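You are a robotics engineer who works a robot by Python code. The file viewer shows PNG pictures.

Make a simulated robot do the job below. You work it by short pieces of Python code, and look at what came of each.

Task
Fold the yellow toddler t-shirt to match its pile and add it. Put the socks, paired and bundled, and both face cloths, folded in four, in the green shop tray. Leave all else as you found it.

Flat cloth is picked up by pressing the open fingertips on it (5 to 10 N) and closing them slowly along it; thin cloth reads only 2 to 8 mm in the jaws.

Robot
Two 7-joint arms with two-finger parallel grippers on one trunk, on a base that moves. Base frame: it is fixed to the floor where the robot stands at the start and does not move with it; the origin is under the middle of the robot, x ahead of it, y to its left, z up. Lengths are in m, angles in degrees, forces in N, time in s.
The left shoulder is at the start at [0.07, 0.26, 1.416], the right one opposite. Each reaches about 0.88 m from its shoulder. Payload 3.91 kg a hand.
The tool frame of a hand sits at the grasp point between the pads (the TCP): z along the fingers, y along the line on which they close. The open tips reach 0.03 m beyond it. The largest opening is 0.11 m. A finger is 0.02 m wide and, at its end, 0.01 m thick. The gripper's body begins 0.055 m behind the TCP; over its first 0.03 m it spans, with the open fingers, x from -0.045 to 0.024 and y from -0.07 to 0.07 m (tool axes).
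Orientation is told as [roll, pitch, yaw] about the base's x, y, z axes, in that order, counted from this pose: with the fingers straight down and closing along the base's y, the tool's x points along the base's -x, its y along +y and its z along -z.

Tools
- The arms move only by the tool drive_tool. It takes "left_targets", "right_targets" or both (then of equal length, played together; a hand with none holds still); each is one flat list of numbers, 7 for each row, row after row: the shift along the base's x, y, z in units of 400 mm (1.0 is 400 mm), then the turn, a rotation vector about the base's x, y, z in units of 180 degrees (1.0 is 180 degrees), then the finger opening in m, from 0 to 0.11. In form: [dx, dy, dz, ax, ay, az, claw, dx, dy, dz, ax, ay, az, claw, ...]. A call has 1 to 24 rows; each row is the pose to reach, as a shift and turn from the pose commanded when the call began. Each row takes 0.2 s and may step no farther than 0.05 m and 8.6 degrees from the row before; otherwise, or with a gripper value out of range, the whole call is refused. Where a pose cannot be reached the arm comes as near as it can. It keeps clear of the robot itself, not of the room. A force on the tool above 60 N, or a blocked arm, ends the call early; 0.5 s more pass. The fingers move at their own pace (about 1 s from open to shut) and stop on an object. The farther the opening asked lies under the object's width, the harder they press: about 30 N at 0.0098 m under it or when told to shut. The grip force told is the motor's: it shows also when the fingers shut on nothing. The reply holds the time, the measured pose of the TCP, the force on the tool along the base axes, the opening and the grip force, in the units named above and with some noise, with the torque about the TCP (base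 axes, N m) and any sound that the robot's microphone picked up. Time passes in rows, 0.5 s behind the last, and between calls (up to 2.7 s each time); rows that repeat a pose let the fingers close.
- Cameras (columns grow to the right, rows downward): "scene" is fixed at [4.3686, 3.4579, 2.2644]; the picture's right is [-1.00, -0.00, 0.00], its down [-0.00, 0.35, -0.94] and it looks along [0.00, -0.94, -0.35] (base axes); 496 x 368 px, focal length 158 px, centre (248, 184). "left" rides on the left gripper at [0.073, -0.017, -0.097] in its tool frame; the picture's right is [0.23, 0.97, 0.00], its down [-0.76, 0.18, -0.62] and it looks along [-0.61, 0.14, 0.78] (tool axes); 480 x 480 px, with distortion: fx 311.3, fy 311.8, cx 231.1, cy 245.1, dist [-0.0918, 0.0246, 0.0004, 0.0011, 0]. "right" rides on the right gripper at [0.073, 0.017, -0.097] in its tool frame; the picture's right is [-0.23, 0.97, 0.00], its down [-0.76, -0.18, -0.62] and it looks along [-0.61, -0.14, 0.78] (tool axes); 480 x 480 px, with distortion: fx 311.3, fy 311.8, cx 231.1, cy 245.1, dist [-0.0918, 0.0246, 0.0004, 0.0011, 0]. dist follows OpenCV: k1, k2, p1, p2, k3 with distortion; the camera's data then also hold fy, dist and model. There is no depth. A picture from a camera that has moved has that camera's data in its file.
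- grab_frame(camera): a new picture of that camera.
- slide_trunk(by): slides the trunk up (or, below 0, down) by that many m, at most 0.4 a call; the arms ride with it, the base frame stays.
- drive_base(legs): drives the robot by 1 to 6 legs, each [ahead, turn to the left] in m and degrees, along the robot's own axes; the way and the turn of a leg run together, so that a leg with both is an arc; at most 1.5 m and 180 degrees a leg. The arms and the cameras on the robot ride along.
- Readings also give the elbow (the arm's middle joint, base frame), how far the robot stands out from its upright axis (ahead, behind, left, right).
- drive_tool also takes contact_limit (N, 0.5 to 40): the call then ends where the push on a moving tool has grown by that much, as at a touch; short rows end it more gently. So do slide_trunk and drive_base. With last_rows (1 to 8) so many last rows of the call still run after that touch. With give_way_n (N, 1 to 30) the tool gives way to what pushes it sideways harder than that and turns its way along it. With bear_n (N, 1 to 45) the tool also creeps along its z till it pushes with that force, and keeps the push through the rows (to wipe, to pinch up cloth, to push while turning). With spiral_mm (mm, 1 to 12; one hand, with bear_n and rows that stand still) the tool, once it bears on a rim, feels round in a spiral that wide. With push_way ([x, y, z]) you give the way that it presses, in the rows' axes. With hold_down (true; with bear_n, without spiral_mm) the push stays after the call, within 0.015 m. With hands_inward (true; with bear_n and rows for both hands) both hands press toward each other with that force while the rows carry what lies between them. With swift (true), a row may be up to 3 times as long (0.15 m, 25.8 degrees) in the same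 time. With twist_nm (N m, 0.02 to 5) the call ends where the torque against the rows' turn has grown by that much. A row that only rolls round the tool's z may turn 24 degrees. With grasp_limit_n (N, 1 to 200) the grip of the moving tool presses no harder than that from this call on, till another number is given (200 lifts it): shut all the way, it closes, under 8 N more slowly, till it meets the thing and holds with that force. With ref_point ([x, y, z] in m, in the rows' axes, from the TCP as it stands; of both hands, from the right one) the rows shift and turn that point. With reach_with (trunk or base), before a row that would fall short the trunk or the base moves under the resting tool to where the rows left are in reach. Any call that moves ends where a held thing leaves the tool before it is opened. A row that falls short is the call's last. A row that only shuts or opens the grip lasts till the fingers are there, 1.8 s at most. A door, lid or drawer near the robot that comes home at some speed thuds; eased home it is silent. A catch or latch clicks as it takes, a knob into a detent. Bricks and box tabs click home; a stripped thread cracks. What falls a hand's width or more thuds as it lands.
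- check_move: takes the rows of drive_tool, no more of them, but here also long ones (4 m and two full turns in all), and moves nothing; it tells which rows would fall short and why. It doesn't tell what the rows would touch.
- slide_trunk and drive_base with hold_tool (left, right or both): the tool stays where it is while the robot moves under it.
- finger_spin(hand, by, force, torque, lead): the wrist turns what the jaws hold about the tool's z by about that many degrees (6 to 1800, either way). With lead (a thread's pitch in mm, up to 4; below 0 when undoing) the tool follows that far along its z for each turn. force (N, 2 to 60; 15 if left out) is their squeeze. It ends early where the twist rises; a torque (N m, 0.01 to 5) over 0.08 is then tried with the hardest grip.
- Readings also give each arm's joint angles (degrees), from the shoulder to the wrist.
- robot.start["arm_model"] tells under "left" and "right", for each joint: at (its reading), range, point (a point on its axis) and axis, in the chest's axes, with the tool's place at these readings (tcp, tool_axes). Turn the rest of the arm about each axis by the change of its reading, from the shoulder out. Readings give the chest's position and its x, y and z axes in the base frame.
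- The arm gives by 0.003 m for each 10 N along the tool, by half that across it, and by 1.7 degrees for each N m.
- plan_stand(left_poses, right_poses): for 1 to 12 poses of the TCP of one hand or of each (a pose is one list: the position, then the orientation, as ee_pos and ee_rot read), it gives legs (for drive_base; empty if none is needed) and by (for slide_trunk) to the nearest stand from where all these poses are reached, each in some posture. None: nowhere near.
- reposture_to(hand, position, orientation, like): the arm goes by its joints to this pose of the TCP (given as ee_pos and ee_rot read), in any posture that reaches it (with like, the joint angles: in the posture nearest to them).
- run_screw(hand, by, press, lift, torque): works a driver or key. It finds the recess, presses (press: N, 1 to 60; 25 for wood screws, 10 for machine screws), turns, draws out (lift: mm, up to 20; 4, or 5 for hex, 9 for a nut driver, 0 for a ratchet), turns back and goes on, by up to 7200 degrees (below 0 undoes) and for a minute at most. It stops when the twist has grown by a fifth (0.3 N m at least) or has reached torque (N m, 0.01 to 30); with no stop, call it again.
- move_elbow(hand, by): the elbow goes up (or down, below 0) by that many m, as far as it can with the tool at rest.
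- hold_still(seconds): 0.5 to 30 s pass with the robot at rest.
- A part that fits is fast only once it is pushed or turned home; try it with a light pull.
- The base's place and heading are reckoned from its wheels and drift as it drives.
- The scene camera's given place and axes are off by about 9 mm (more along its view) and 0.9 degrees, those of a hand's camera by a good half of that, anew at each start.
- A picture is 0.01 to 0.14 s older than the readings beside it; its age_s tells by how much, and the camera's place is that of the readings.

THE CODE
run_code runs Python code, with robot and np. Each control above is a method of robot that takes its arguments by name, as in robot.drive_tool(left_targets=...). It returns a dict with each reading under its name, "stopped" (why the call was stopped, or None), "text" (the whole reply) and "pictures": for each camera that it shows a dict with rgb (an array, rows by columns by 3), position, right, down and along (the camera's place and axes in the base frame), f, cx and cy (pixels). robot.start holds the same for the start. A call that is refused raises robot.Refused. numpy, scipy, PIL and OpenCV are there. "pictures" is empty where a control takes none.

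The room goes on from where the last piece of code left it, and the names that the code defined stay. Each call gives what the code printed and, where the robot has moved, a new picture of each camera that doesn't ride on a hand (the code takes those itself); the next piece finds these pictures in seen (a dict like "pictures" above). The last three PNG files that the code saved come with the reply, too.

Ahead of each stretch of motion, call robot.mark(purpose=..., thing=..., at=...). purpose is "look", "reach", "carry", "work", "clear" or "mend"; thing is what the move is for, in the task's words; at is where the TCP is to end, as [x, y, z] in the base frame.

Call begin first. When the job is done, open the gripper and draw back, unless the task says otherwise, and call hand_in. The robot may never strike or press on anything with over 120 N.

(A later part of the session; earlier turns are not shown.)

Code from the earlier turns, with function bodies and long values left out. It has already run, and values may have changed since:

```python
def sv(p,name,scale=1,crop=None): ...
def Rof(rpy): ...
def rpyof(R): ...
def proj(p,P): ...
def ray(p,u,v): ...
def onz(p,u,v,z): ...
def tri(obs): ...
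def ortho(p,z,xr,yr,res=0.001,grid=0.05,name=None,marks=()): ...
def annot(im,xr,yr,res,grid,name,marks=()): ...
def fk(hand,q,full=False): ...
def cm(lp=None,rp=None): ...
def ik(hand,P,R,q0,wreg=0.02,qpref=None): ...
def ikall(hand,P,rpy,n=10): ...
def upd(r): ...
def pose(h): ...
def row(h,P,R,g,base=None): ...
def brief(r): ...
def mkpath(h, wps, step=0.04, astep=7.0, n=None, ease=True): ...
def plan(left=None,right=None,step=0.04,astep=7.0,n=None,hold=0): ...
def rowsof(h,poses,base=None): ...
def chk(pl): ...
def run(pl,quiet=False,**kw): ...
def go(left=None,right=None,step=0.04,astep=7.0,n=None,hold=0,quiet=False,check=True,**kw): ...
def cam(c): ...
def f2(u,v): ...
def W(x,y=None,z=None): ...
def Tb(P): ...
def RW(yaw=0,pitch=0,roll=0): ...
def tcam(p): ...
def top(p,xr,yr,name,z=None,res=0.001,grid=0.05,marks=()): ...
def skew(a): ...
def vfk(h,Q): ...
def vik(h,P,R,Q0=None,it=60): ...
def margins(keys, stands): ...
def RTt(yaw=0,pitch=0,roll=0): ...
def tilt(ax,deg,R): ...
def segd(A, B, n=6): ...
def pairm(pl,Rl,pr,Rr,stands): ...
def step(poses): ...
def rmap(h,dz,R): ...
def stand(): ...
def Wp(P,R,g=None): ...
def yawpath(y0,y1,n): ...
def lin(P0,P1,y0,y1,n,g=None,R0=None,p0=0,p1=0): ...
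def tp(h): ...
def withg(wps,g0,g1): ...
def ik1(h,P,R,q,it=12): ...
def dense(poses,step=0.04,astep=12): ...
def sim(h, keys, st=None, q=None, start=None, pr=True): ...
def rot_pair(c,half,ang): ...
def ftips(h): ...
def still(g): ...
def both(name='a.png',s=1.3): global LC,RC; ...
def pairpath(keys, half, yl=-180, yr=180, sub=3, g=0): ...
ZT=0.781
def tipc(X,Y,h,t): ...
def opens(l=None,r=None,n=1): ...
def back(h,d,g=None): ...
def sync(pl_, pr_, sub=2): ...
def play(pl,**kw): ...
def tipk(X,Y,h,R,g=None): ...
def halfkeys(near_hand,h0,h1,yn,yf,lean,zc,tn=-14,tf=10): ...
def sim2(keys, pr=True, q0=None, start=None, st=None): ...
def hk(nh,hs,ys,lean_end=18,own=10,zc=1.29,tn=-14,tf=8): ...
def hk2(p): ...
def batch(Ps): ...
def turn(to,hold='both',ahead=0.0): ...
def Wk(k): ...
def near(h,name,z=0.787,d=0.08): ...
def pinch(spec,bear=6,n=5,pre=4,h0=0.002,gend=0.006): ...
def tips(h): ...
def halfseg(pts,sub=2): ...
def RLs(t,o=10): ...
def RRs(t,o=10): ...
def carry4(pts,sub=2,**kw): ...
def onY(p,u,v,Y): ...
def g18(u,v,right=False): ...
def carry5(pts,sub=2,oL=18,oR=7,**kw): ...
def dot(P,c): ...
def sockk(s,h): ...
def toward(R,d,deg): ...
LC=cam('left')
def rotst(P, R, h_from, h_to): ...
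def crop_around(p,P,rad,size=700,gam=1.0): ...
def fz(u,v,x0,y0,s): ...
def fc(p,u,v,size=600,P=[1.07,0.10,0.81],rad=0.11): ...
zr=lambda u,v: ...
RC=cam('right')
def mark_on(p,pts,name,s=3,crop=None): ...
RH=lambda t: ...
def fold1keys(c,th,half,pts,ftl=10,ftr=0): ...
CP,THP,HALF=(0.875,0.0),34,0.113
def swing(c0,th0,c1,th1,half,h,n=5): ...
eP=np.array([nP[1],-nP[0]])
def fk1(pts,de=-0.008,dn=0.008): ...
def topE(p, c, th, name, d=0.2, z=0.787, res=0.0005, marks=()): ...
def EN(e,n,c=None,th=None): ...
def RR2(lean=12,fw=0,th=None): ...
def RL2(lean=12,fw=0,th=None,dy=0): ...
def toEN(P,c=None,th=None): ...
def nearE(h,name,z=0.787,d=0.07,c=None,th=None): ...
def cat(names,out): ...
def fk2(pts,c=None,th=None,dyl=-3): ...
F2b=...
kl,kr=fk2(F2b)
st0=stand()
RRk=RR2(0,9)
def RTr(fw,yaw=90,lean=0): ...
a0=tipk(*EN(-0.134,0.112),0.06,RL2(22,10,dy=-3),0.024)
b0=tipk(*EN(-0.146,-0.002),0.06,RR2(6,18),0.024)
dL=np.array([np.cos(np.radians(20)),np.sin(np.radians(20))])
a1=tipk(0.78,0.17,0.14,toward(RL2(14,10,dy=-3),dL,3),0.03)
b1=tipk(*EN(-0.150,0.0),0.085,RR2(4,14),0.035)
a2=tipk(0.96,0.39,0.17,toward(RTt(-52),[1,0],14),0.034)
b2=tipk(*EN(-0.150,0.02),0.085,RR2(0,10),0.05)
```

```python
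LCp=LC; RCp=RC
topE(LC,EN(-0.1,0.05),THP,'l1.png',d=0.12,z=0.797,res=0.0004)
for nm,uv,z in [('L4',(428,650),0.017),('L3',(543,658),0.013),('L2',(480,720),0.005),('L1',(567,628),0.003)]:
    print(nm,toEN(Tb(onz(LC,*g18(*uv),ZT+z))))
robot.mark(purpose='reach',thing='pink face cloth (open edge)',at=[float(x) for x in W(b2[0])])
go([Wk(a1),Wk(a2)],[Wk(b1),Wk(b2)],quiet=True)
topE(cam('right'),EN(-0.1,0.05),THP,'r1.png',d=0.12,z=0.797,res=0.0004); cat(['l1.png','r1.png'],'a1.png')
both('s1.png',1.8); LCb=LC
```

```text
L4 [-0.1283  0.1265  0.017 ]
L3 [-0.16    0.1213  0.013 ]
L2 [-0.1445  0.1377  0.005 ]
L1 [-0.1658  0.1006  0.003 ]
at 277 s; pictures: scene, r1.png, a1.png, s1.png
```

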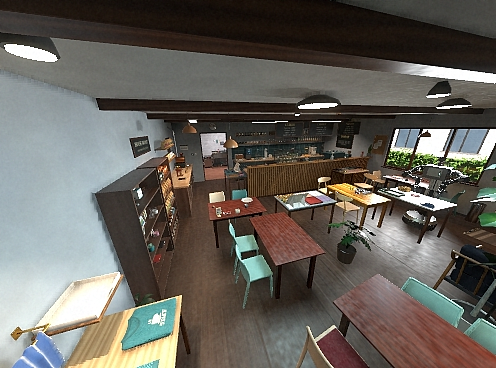

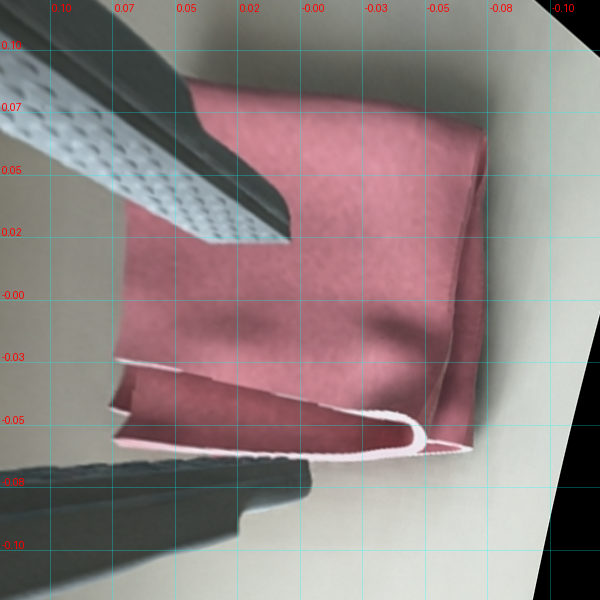

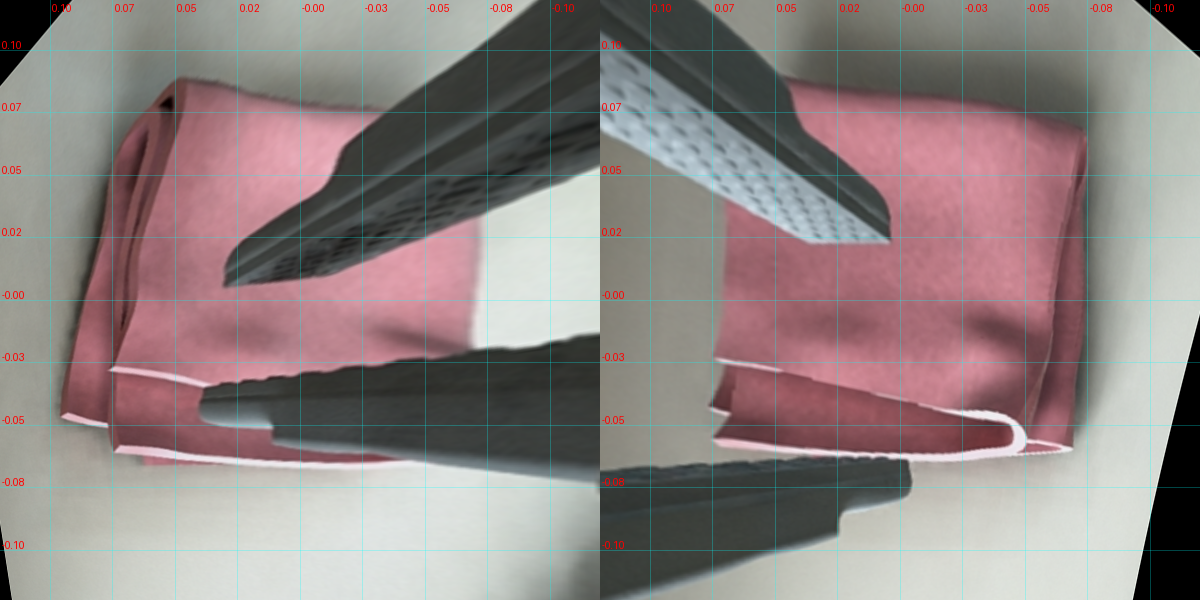

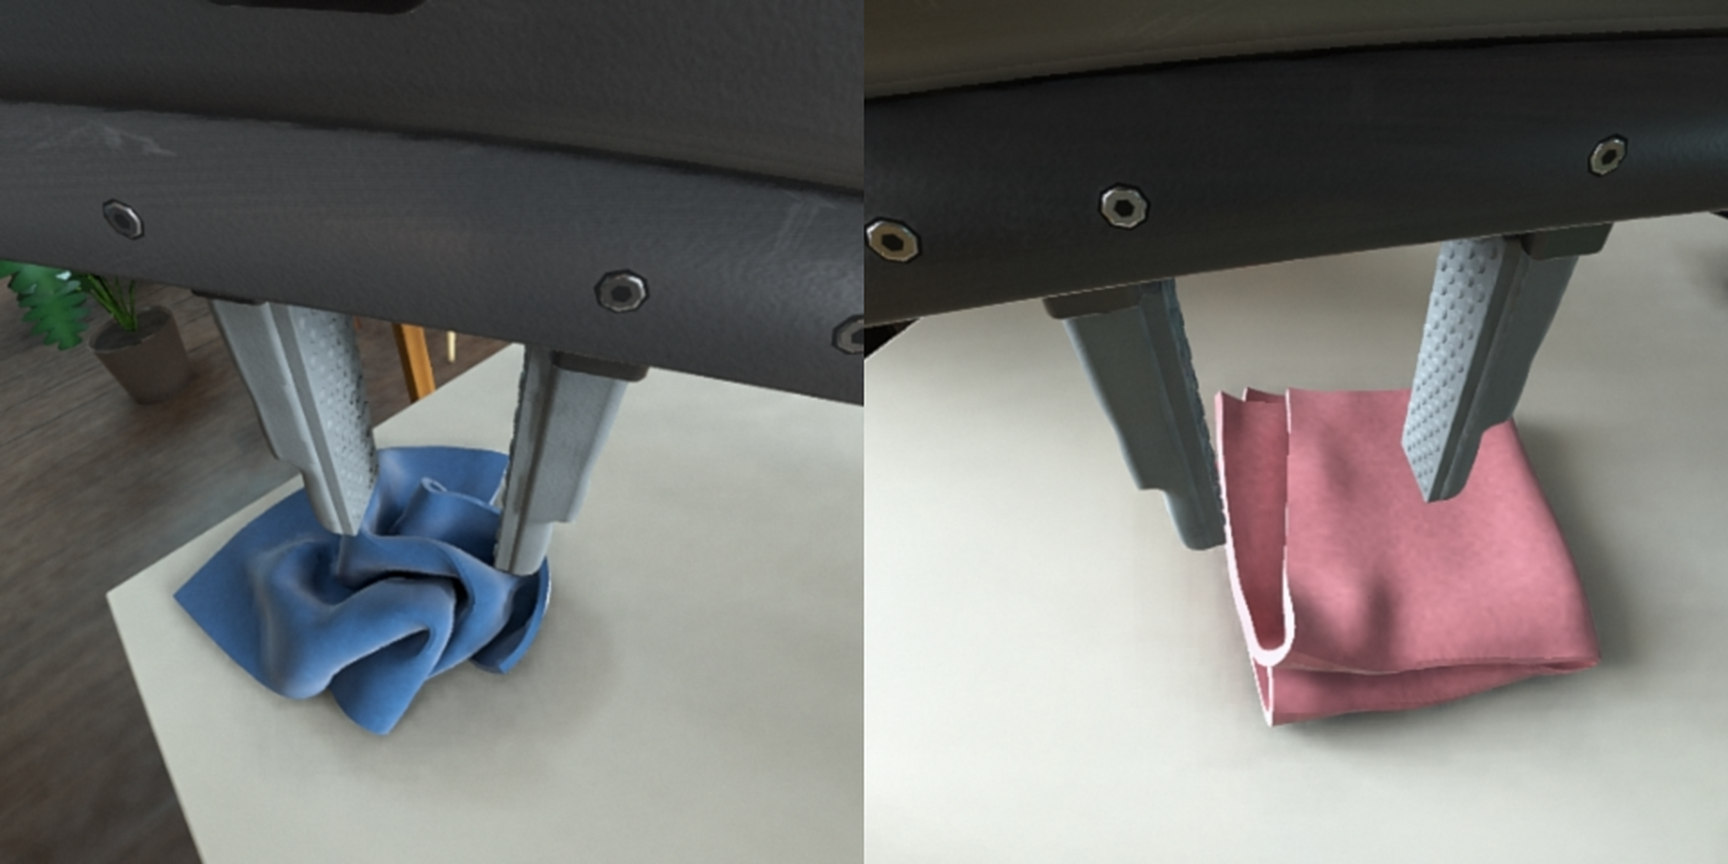

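```python
RRk=RR2(0,9)
k=tipk(*EN(-0.146,0.047),0.045,RRk,0.054)
robot.mark(purpose='reach',thing='pink face cloth (open edge)',at=[float(x) for x in W(tipk(*EN(-0.146,0.047),0.006,RRk)[0])])
go(None,[Wk(k)],quiet=True)
RC=cam('right'); nearE('right','r0.png',z=0.793)
r=pinch({'right':(EN(-0.146,0.047),RRk,eP)},bear=6,n=6,pre=3,h0=0.007,gend=0.014)
both('s1.png',1.8); print(toEN(tips('right')+[0,0,ZT]))
```

```text
t=281.5 stop=None
 left p=[0.8076, 0.637, 0.9803] r=[11.1, -8.7, -36.8] F=[0.3, -0.5, -0.4] gap=0.0331 gf=0.3 q=[91, 42, -118, 96, -54, -12, 87]
 right p=[0.72, 0.1716, 0.8214] r=[-9.3, -0.1, 140.2] F=[-2.0, -1.2, 7.6] gap=0.0097 gf=29.5 q=[62, 12, -117, 108, -61, -44, 61] 
 right joints allow a turn about the tool's z of: [120.0, -240.0]
[-0.1263  0.0481  0.0108]
at 281 s; pictures: scene, r0.png, s1.png
```

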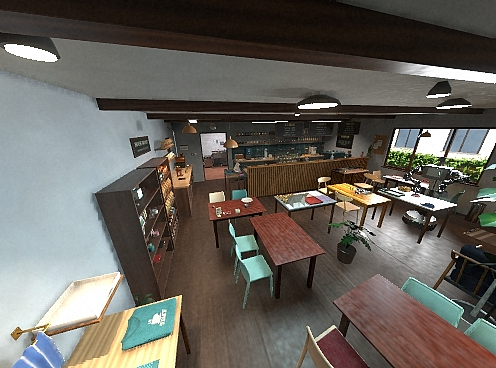

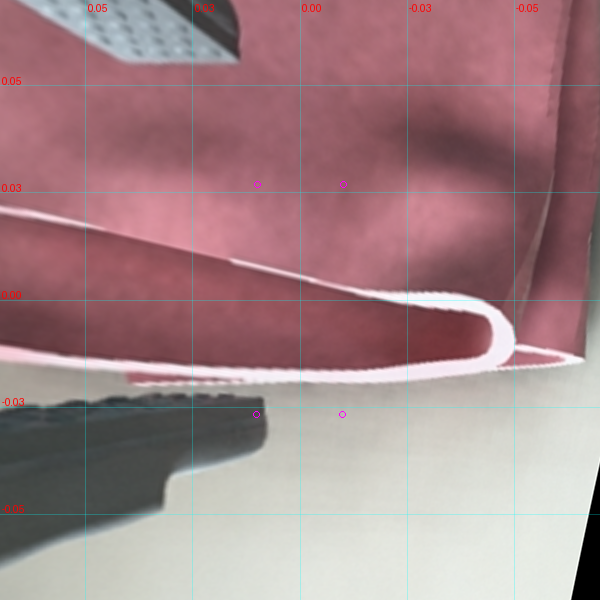

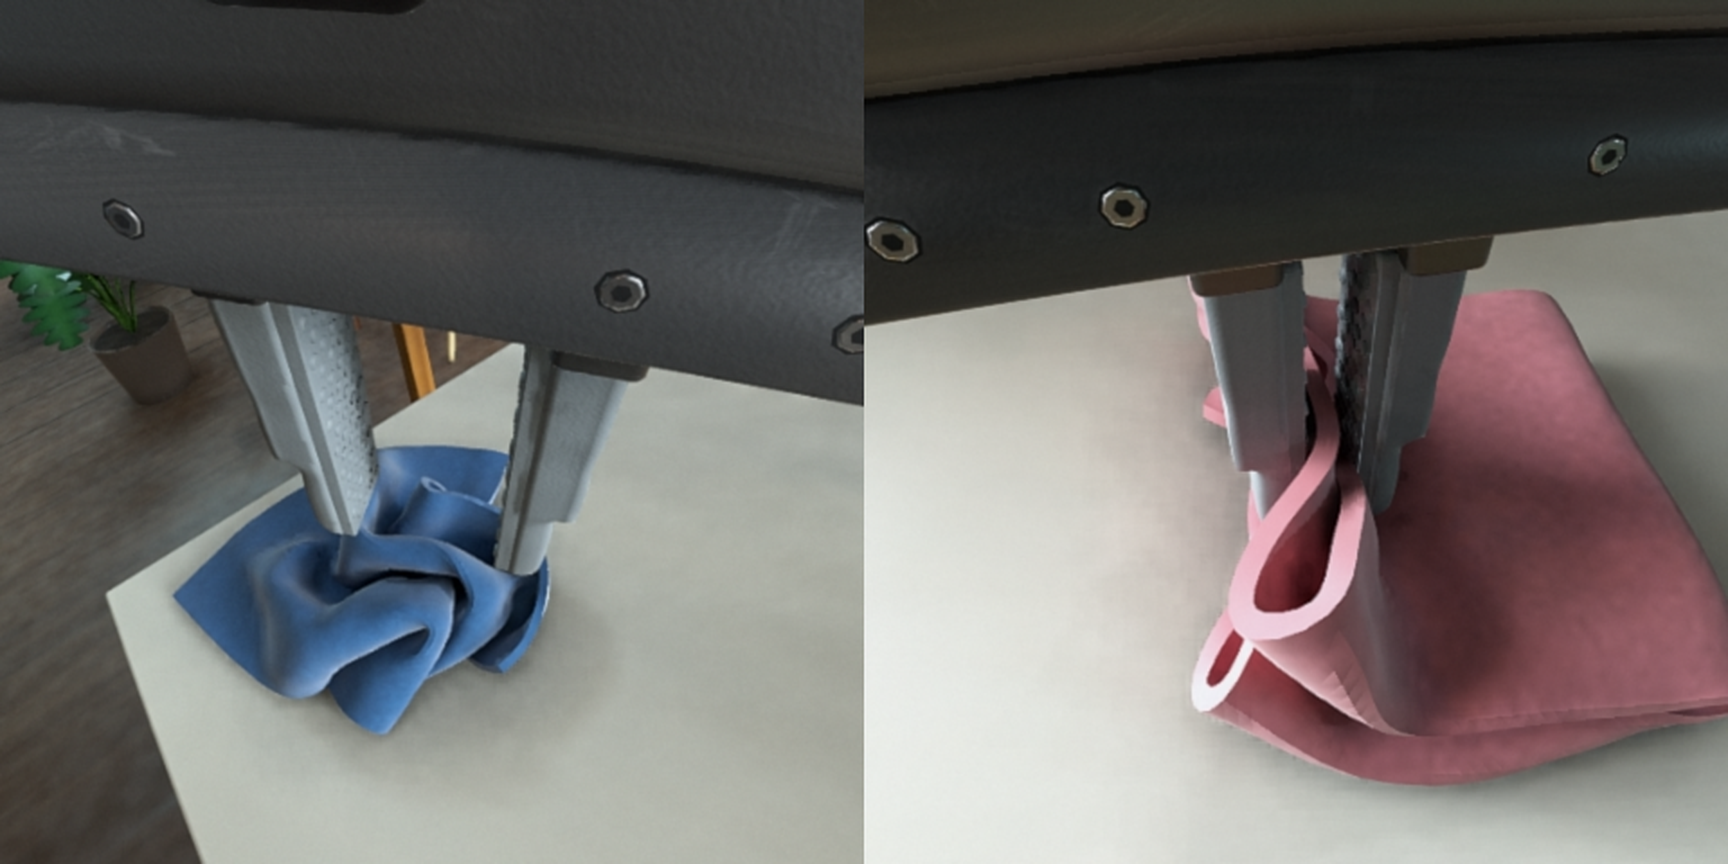

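```python
ks=[tipk(*EN(-0.112,0.048),0.05,RR2(0,12),0),tipk(*EN(-0.075,0.045),0.11,RR2(0,15),0),tipk(*EN(-0.05,0.03),0.18,RR2(0,16),0)]
robot.mark(purpose='carry',thing='pink face cloth to the green tray',at=[float(x) for x in W(tipk(1.03,-0.305,0.02,RTr(22))[0])])
go(None,[Wk(k) for k in ks],step=0.028)
both('s1.png',1.8)
```

```text
t=283.5 stop=None
 left p=[0.8084, 0.6369, 0.9801] r=[11.1, -8.7, -36.8] F=[0.3, -0.6, -0.2] gap=0.0331 gf=0.0 q=[91, 42, -118, 96, -54, -12, 86]
 right p=[0.7815, 0.2157, 0.9869] r=[-15.6, 0.0, 140.0] F=[-0.3, 0.1, -0.1] gap=0.0088 gf=26.9 q=[88, 9, -114, 123, -68, -30, 81] 
 right joints allow a turn about the tool's z of: [90.0, -250.0]
at 284 s; pictures: scene, s1.png
```

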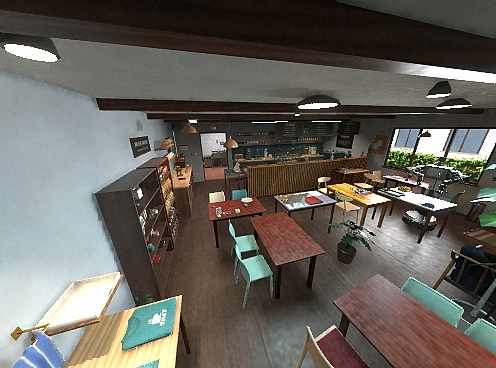

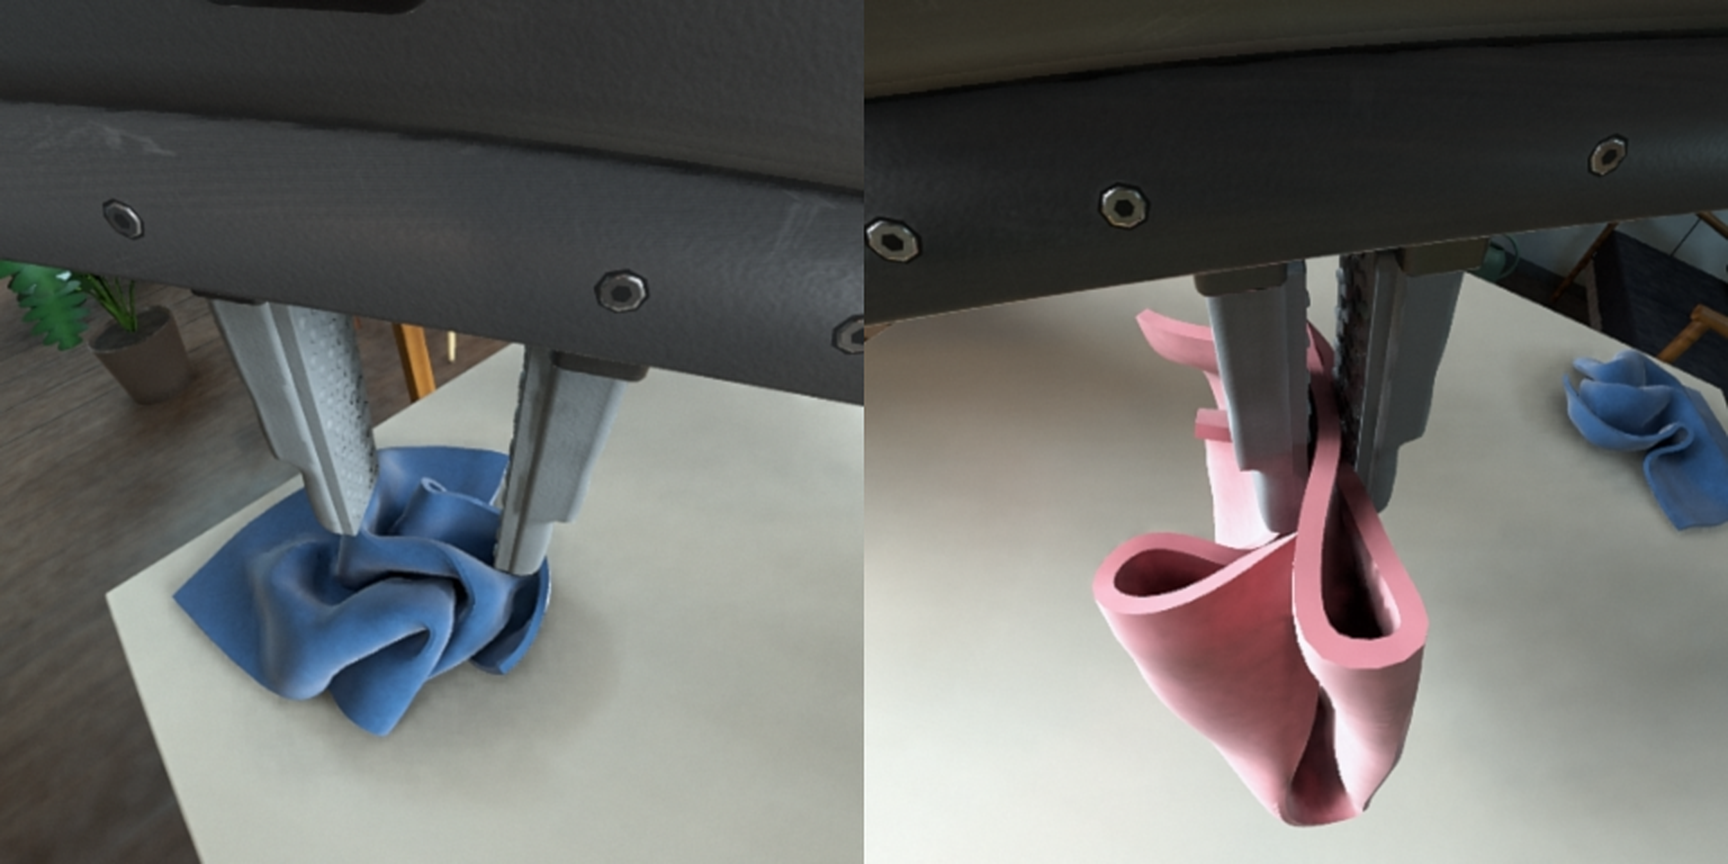

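```python
ks=[tipk(0.93,-0.13,0.19,RTr(20,106),0),tipk(1.04,-0.27,0.19,RTr(26,93),0),tipk(1.085,-0.305,0.185,RTr(28,90),0)]
go(None,[Wk(k) for k in ks],step=0.032)
both('s1.png',1.8)
top(RC,(0.9,1.25),(-0.55,0.0),'t1.png',z=0.828,res=0.0006)
```

```text
t=288.6 stop=None
 left p=[0.8084, 0.6369, 0.98] r=[11.1, -8.7, -36.8] F=[0.2, -0.2, -0.4] gap=0.0331 gf=0.1 q=[91, 42, -118, 95, -54, -12, 86]
 right p=[1.1139, 0.0015, 0.9929] r=[-28.3, 0.0, 106.1] F=[-0.5, -0.2, -0.2] gap=0.0087 gf=26.4 q=[88, 45, -114, 88, -44, -21, 43] 
 right joints allow a turn about the tool's z of: [140.0, -230.0]
at 289 s; pictures: scene, s1.png, t1.png
```

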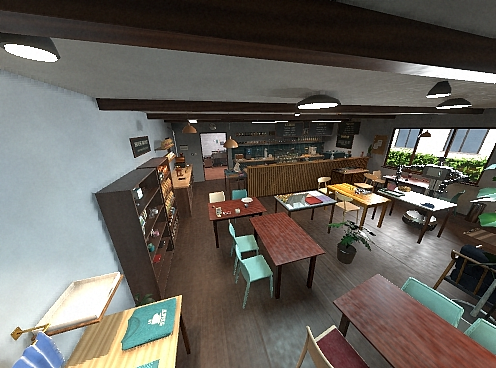

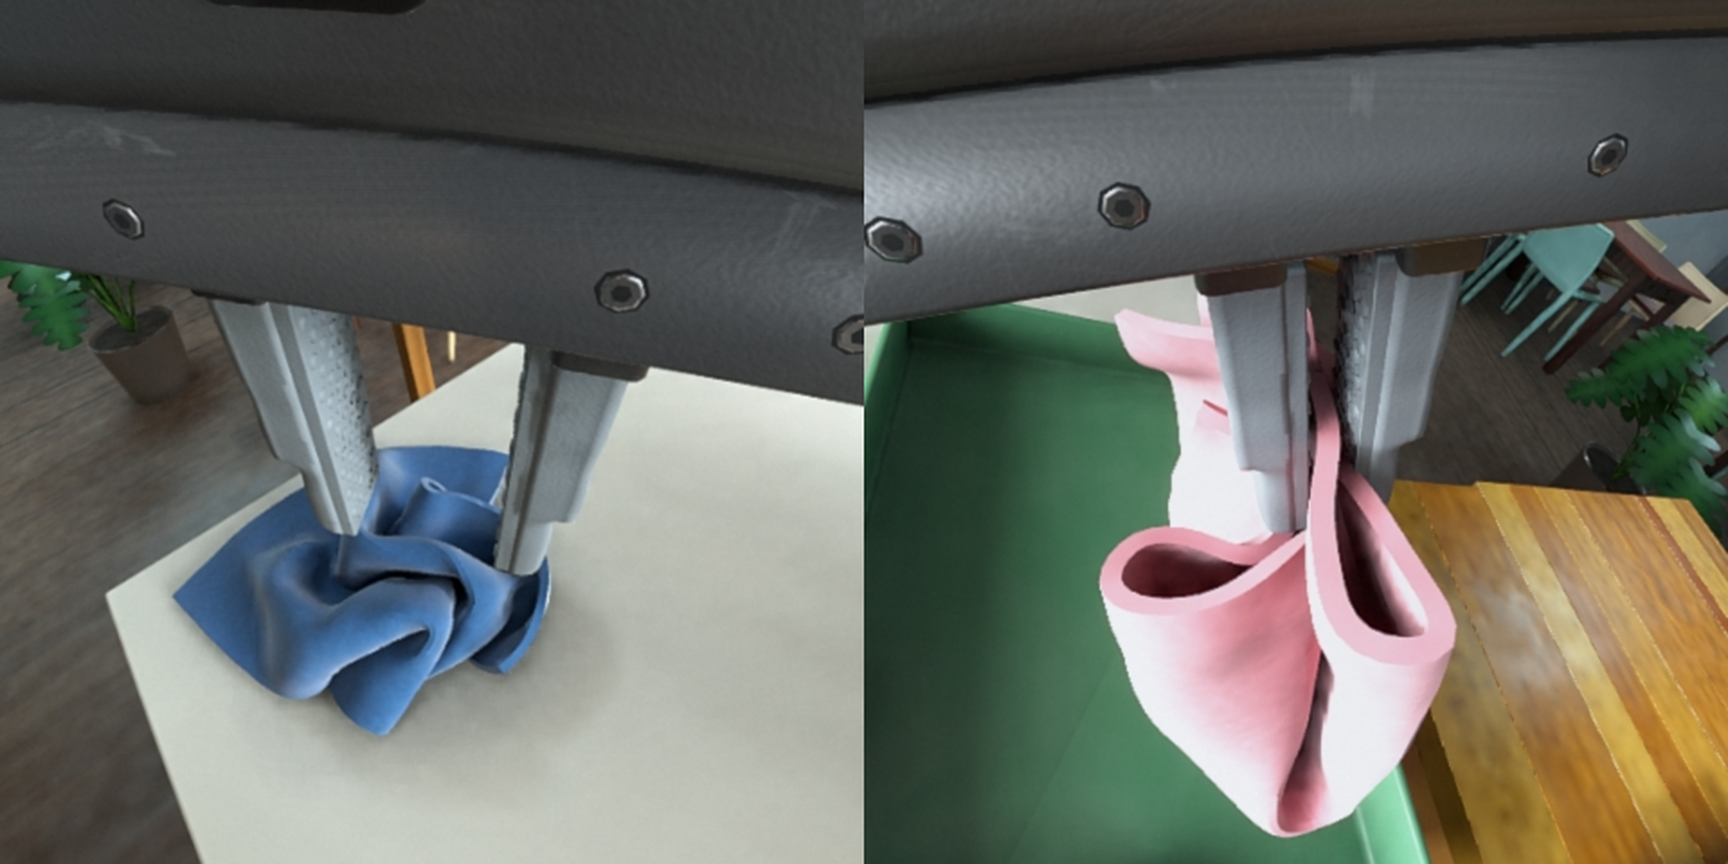

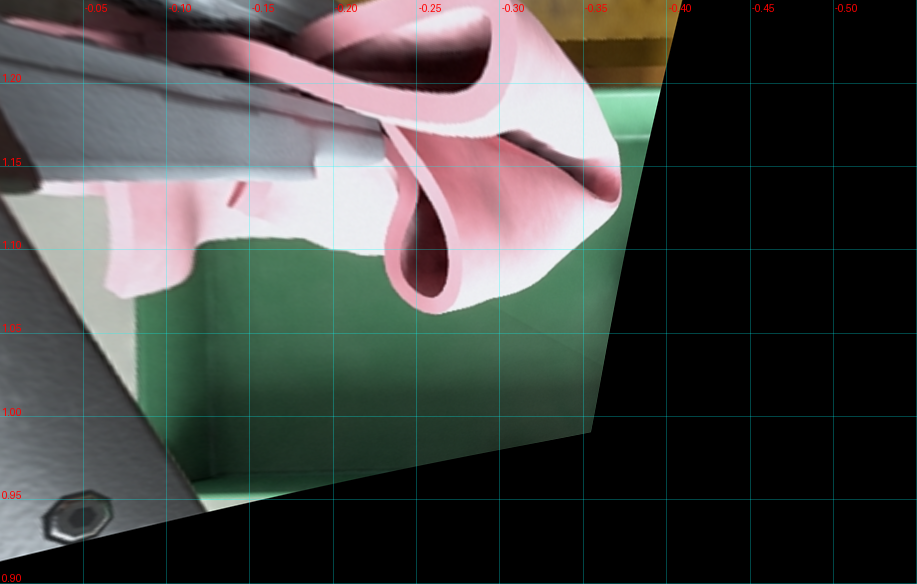

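```python
Yc=-0.303
ks=[tipk(1.118,Yc,0.14,RTr(30),0),tipk(1.118,Yc,0.106,RTr(30),0),tipk(1.088,Yc,0.083,RTr(29),0),tipk(1.052,Yc,0.052,RTr(27),0),tipk(1.035,Yc,0.034,RTr(25),0),tipk(1.037,Yc,0.019,RTr(24),0)]
sim('right',[k[:2] for k in ks])
play(sync(None,ks[:4],2))
both('s1.png',1.8)
```

```text
right [(34, 3), (36, 3), (37, 3), (38, 3), (40, 3), (41, 3)] [  64.   41. -106.   74.  -32.  -24.   30.]
t=291.7 stop=None
 left p=[0.8085, 0.637, 0.9801] r=[11.1, -8.7, -36.7] F=[-0.1, 0.0, -0.1] gap=0.0331 gf=0.0 q=[91, 42, -118, 96, -54, -12, 86]
 right p=[1.0812, -0.0054, 0.8589] r=[-27.1, 0.0, 106.0] F=[-0.2, 0.0, 0.1] gap=0.0086 gf=26.4 q=[73, 41, -117, 79, -29, -24, 37] 
 right joints allow a turn about the tool's z of: [330.0, -220.0]
at 292 s; pictures: scene, s1.png
```

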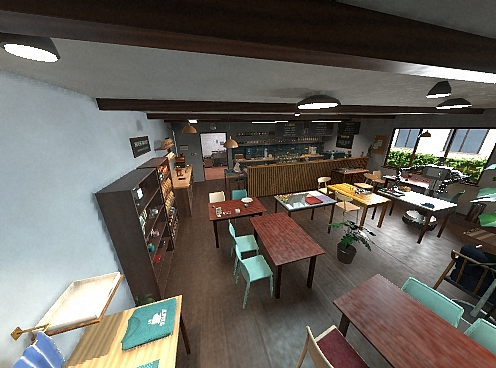

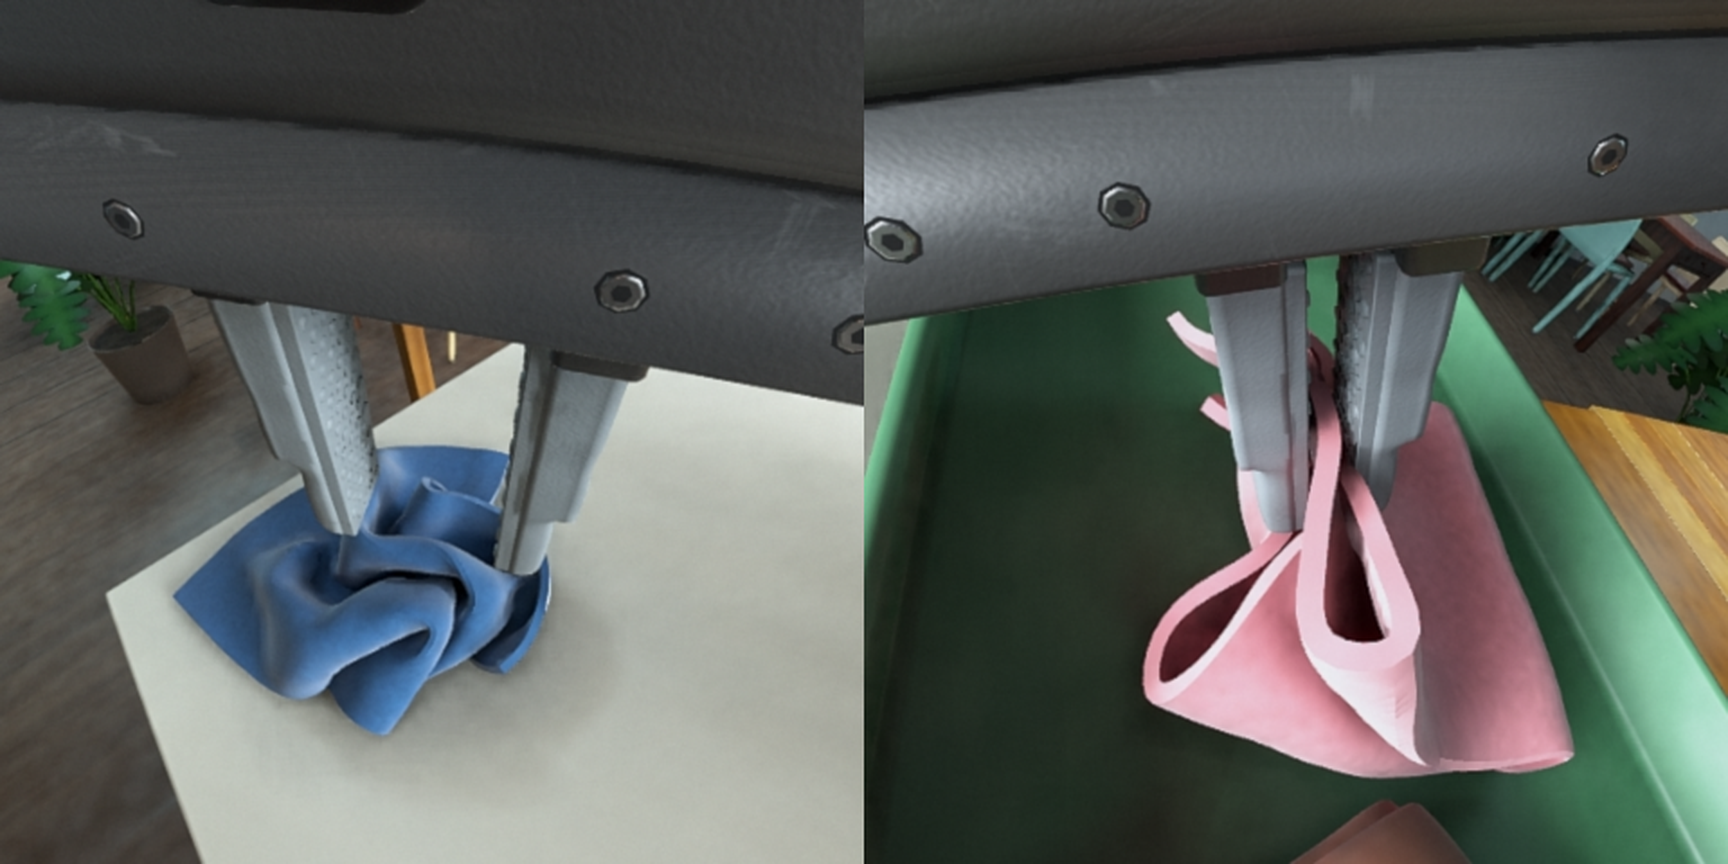

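```python
play(sync(None,ks[4:],2),quiet=True)
robot.mark(purpose='clear',thing='pink face cloth in the tray',at=[float(x) for x in W(tipk(1.0,-0.31,0.12,RTr(20))[0])])
opens(None,0.028,1)
go(None,[Wk(tipk(1.018,Yc,0.058,RTr(24),0.03)),Wk(tipk(1.0,-0.33,0.14,RTr(18),0.03))],step=0.03)
both('s1.png',1.8)
top(RC,(0.93,1.23),(-0.48,-0.05),'t1.png',z=0.797,res=0.0005)
```

```text
t=295.6 stop=None
 left p=[0.8085, 0.6367, 0.9802] r=[11.1, -8.6, -36.8] F=[-0.2, -0.5, -0.2] gap=0.0331 gf=0.0 q=[91, 42, -118, 96, -54, -12, 86]
 right p=[1.0442, -0.0449, 0.9492] r=[-18.2, 0.4, 105.9] F=[-0.4, -0.1, 0.3] gap=0.0306 gf=0.1 q=[85, 50, -115, 95, -49, -19, 45] 
 right joints allow a turn about the tool's z of: [130.0, -220.0]
at 296 s; pictures: scene, s1.png, t1.png
```

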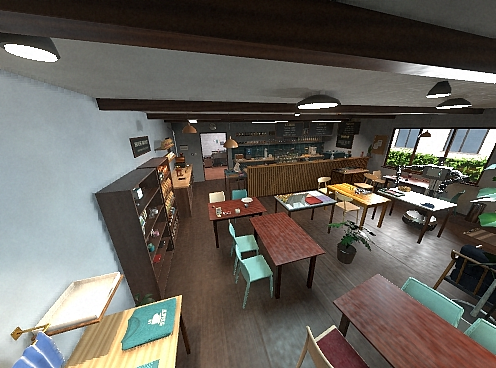

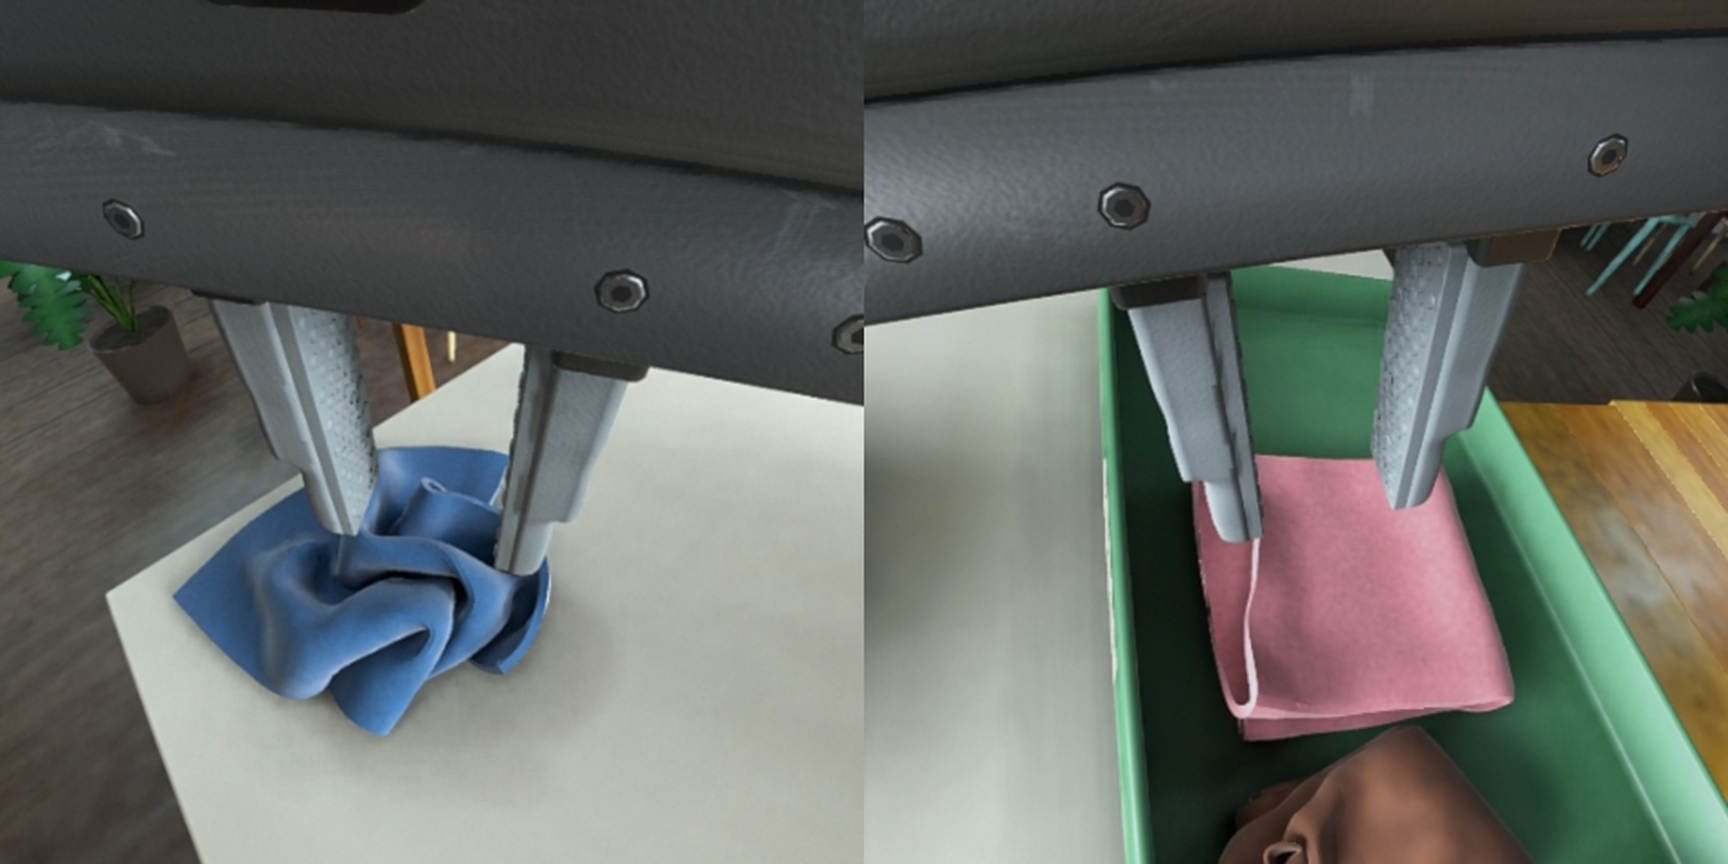

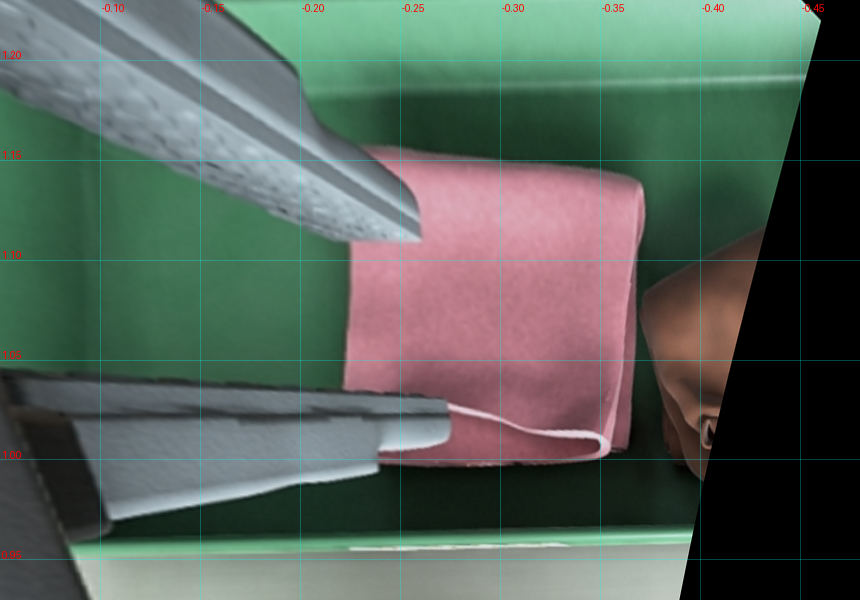

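```python
sv(np.rot90(LC['rgb'],2),'z1.png',6,crop=(85,235,320,420))
top(LC,(0.95,1.22),(0.2,0.52),'t1.png',z=0.788,res=0.0004,grid=0.025)
```

```text
at 296 s; pictures: z1.png, t1.png
```

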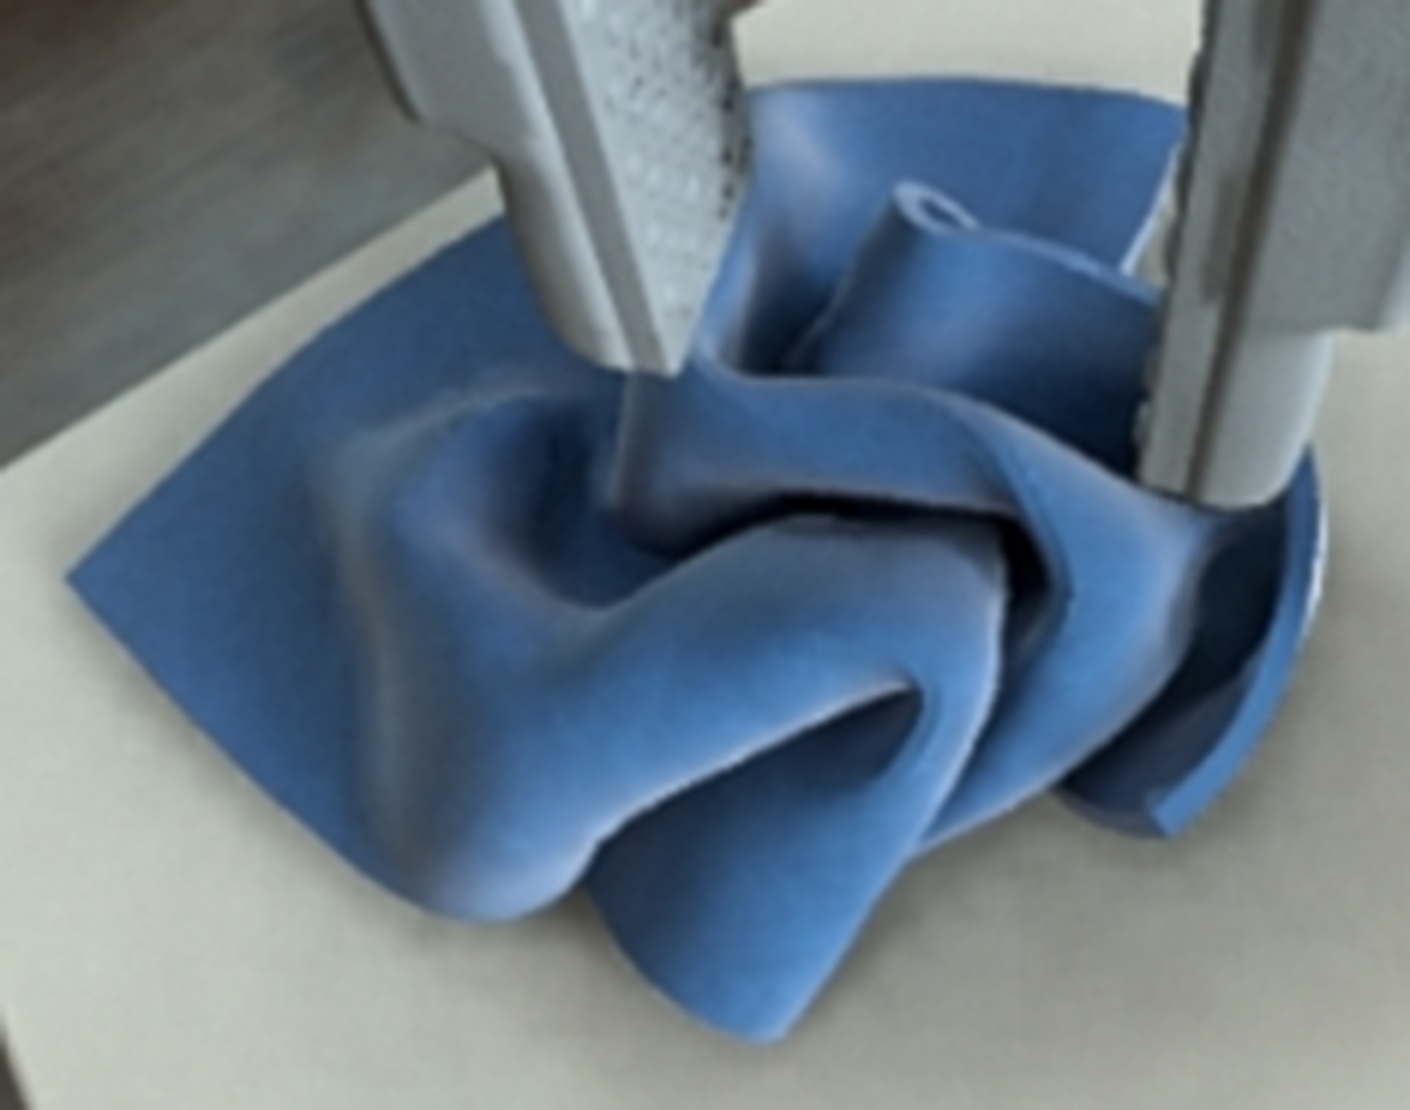

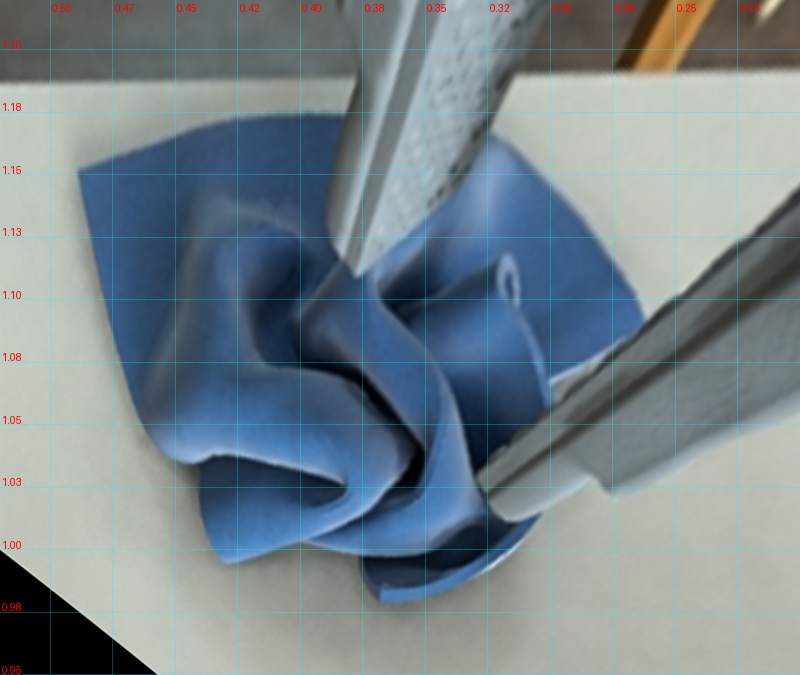

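```python
def dv(b): return np.array([np.cos(np.radians(b)),np.sin(np.radians(b))])
st0=stand()
for hd,dz,fw,ln in [(20,0,25,0),(24,0,20,0),(24,0,25,0),(28,0,20,0),(28,0,15,0),(32,0,15,0),(32,0,20,0),(28,-0.07,15,0),(28,0,25,0),(36,0,15,0)]:
    st1=st0+[0,0,hd-4,dz]
    P0,R0=rotst(*tp('right'),hd,4)
    RB=toward(RTt(213),dv(33),fw)
    ks=[(P0,R0,st1),tipk(1.04,0.1,0.15,toward(RTt(165),dv(25),fw))[:2],tipk(1.085,0.262,0.08,RB)[:2],tipk(1.095,0.268,0.0,RB)[:2],tipk(1.02,0.22,0.08,RB)[:2],tipk(0.80,0.12,0.1,RTt(222))[:2]]
    print(hd,dz,fw,end=' '); sim('right',ks)
    print('   ',end=''); sim('left',[(*tp('left'),st1),tipk(0.97,0.36,0.12,toward(RTt(-100),dv(30),12))[:2],tipk(0.98,0.32,0.0,toward(RTt(-135),dv(45),12))[:2]])
```

```text
20 0 25 right [(20, 3), (29, 3), (-9, 3), (-9, 3), (-9, 2), (9, 2)] [  83.   -8. -124.   82.  -67.   13. -128.]
   left [(0, 7), (22, 7), (-9, 3)] [  67.  -12. -147.   14.   -7.   55.  134.]
24 0 20 right [(-9, 5), (-9, 6), (-9, 2), (-9, 2), (-9, 2), (-9, 6)] [  20.   -1.  -51.   99.    0. -115.  -10.]
   left [(3, 3), (29, 3), (16, 7)] [  68.   -2. -128.   39.  -28.   12. -155.]
24 0 25 right [(0, 7), (7, 7), (18, 2), (-9, 2), (15, 2), (17, 5)] [  82.    3. -121.  108.  -67.  -21.   27.]
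   left [(26, 3), (23, 2), (7, 2)] [  64.  -15. -124.   22.  -46.   -1.  -50.]
28 0 20 right [(22, 5), (24, 5), (-9, 3), (-9, 3), (-9, 3), (20, 5)] [  83.    6. -121.   96.  -64.    4.  -98.]
   left [(18, 7), (17, 2), (-9, 3)] [  71.  -18. -147.   19.   -3.   54.  119.]
28 0 15 right [(-9, 5), (-9, 6), (-9, 2), (-9, 2), (-9, 2), (-9, 6)] [  18.    1.  -46.  100.    1. -115.    8.]
   left [(-9, 3), (28, 3), (-9, 3)] [  63.  -16. -147.   14.  -19.   35. -162.]
32 0 15 right [(-9, 5), (0, 7), (23, 3), (-9, 3), (19, 3), (16, 5)] [  83.    6. -125.  115.  -67.  -25.   50.]
   left [(17, 2), (12, 2), (-9, 2)] [  63.  -23. -147.   18.  -26.   23.  -28.]
32 0 20 right [(20, 5), (22, 5), (2, 3), (-9, 3), (-9, 3), (20, 5)] [  82.   13. -120.  103.  -63.   -1.  -87.]
   left [(25, 7), (5, 2), (-9, 3)] [  71.  -20. -147.   17.   -2.   55.  113.]
28 -0.07 15 right [(0, 3), (0, 7), (-9, 3), (-9, 3), (-9, 2), (-9, 3)] [ 108.  -21. -147.  105.  -41.   19. -172.]
   left [(-9, 3), (29, 3), (4, 7)] [  79.   -9. -141.   43.  -24.   26. -167.]
28 0 25 right [(-9, 5), (-9, 5), (21, 2), (7, 4), (24, 2), (9, 5)] [  84.    0. -125.  110.  -69.  -22.   59.]
   left [(22, 3), (20, 2), (6, 2)] [  63.  -17. -122.   22.  -41.   -1.  -77.]
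36 0 15 right [(20, 5), (22, 5), (13, 3), (-9, 3), (4, 3), (21, 5)] [  82.   18. -120.  109.  -62.   -7.  -76.]
   left [(20, 2), (-9, 2), (-9, 2)] [  74.  -20. -147.   23.    0.   49.  109.]
at 296 s; pictures: none, as the robot has not moved
```

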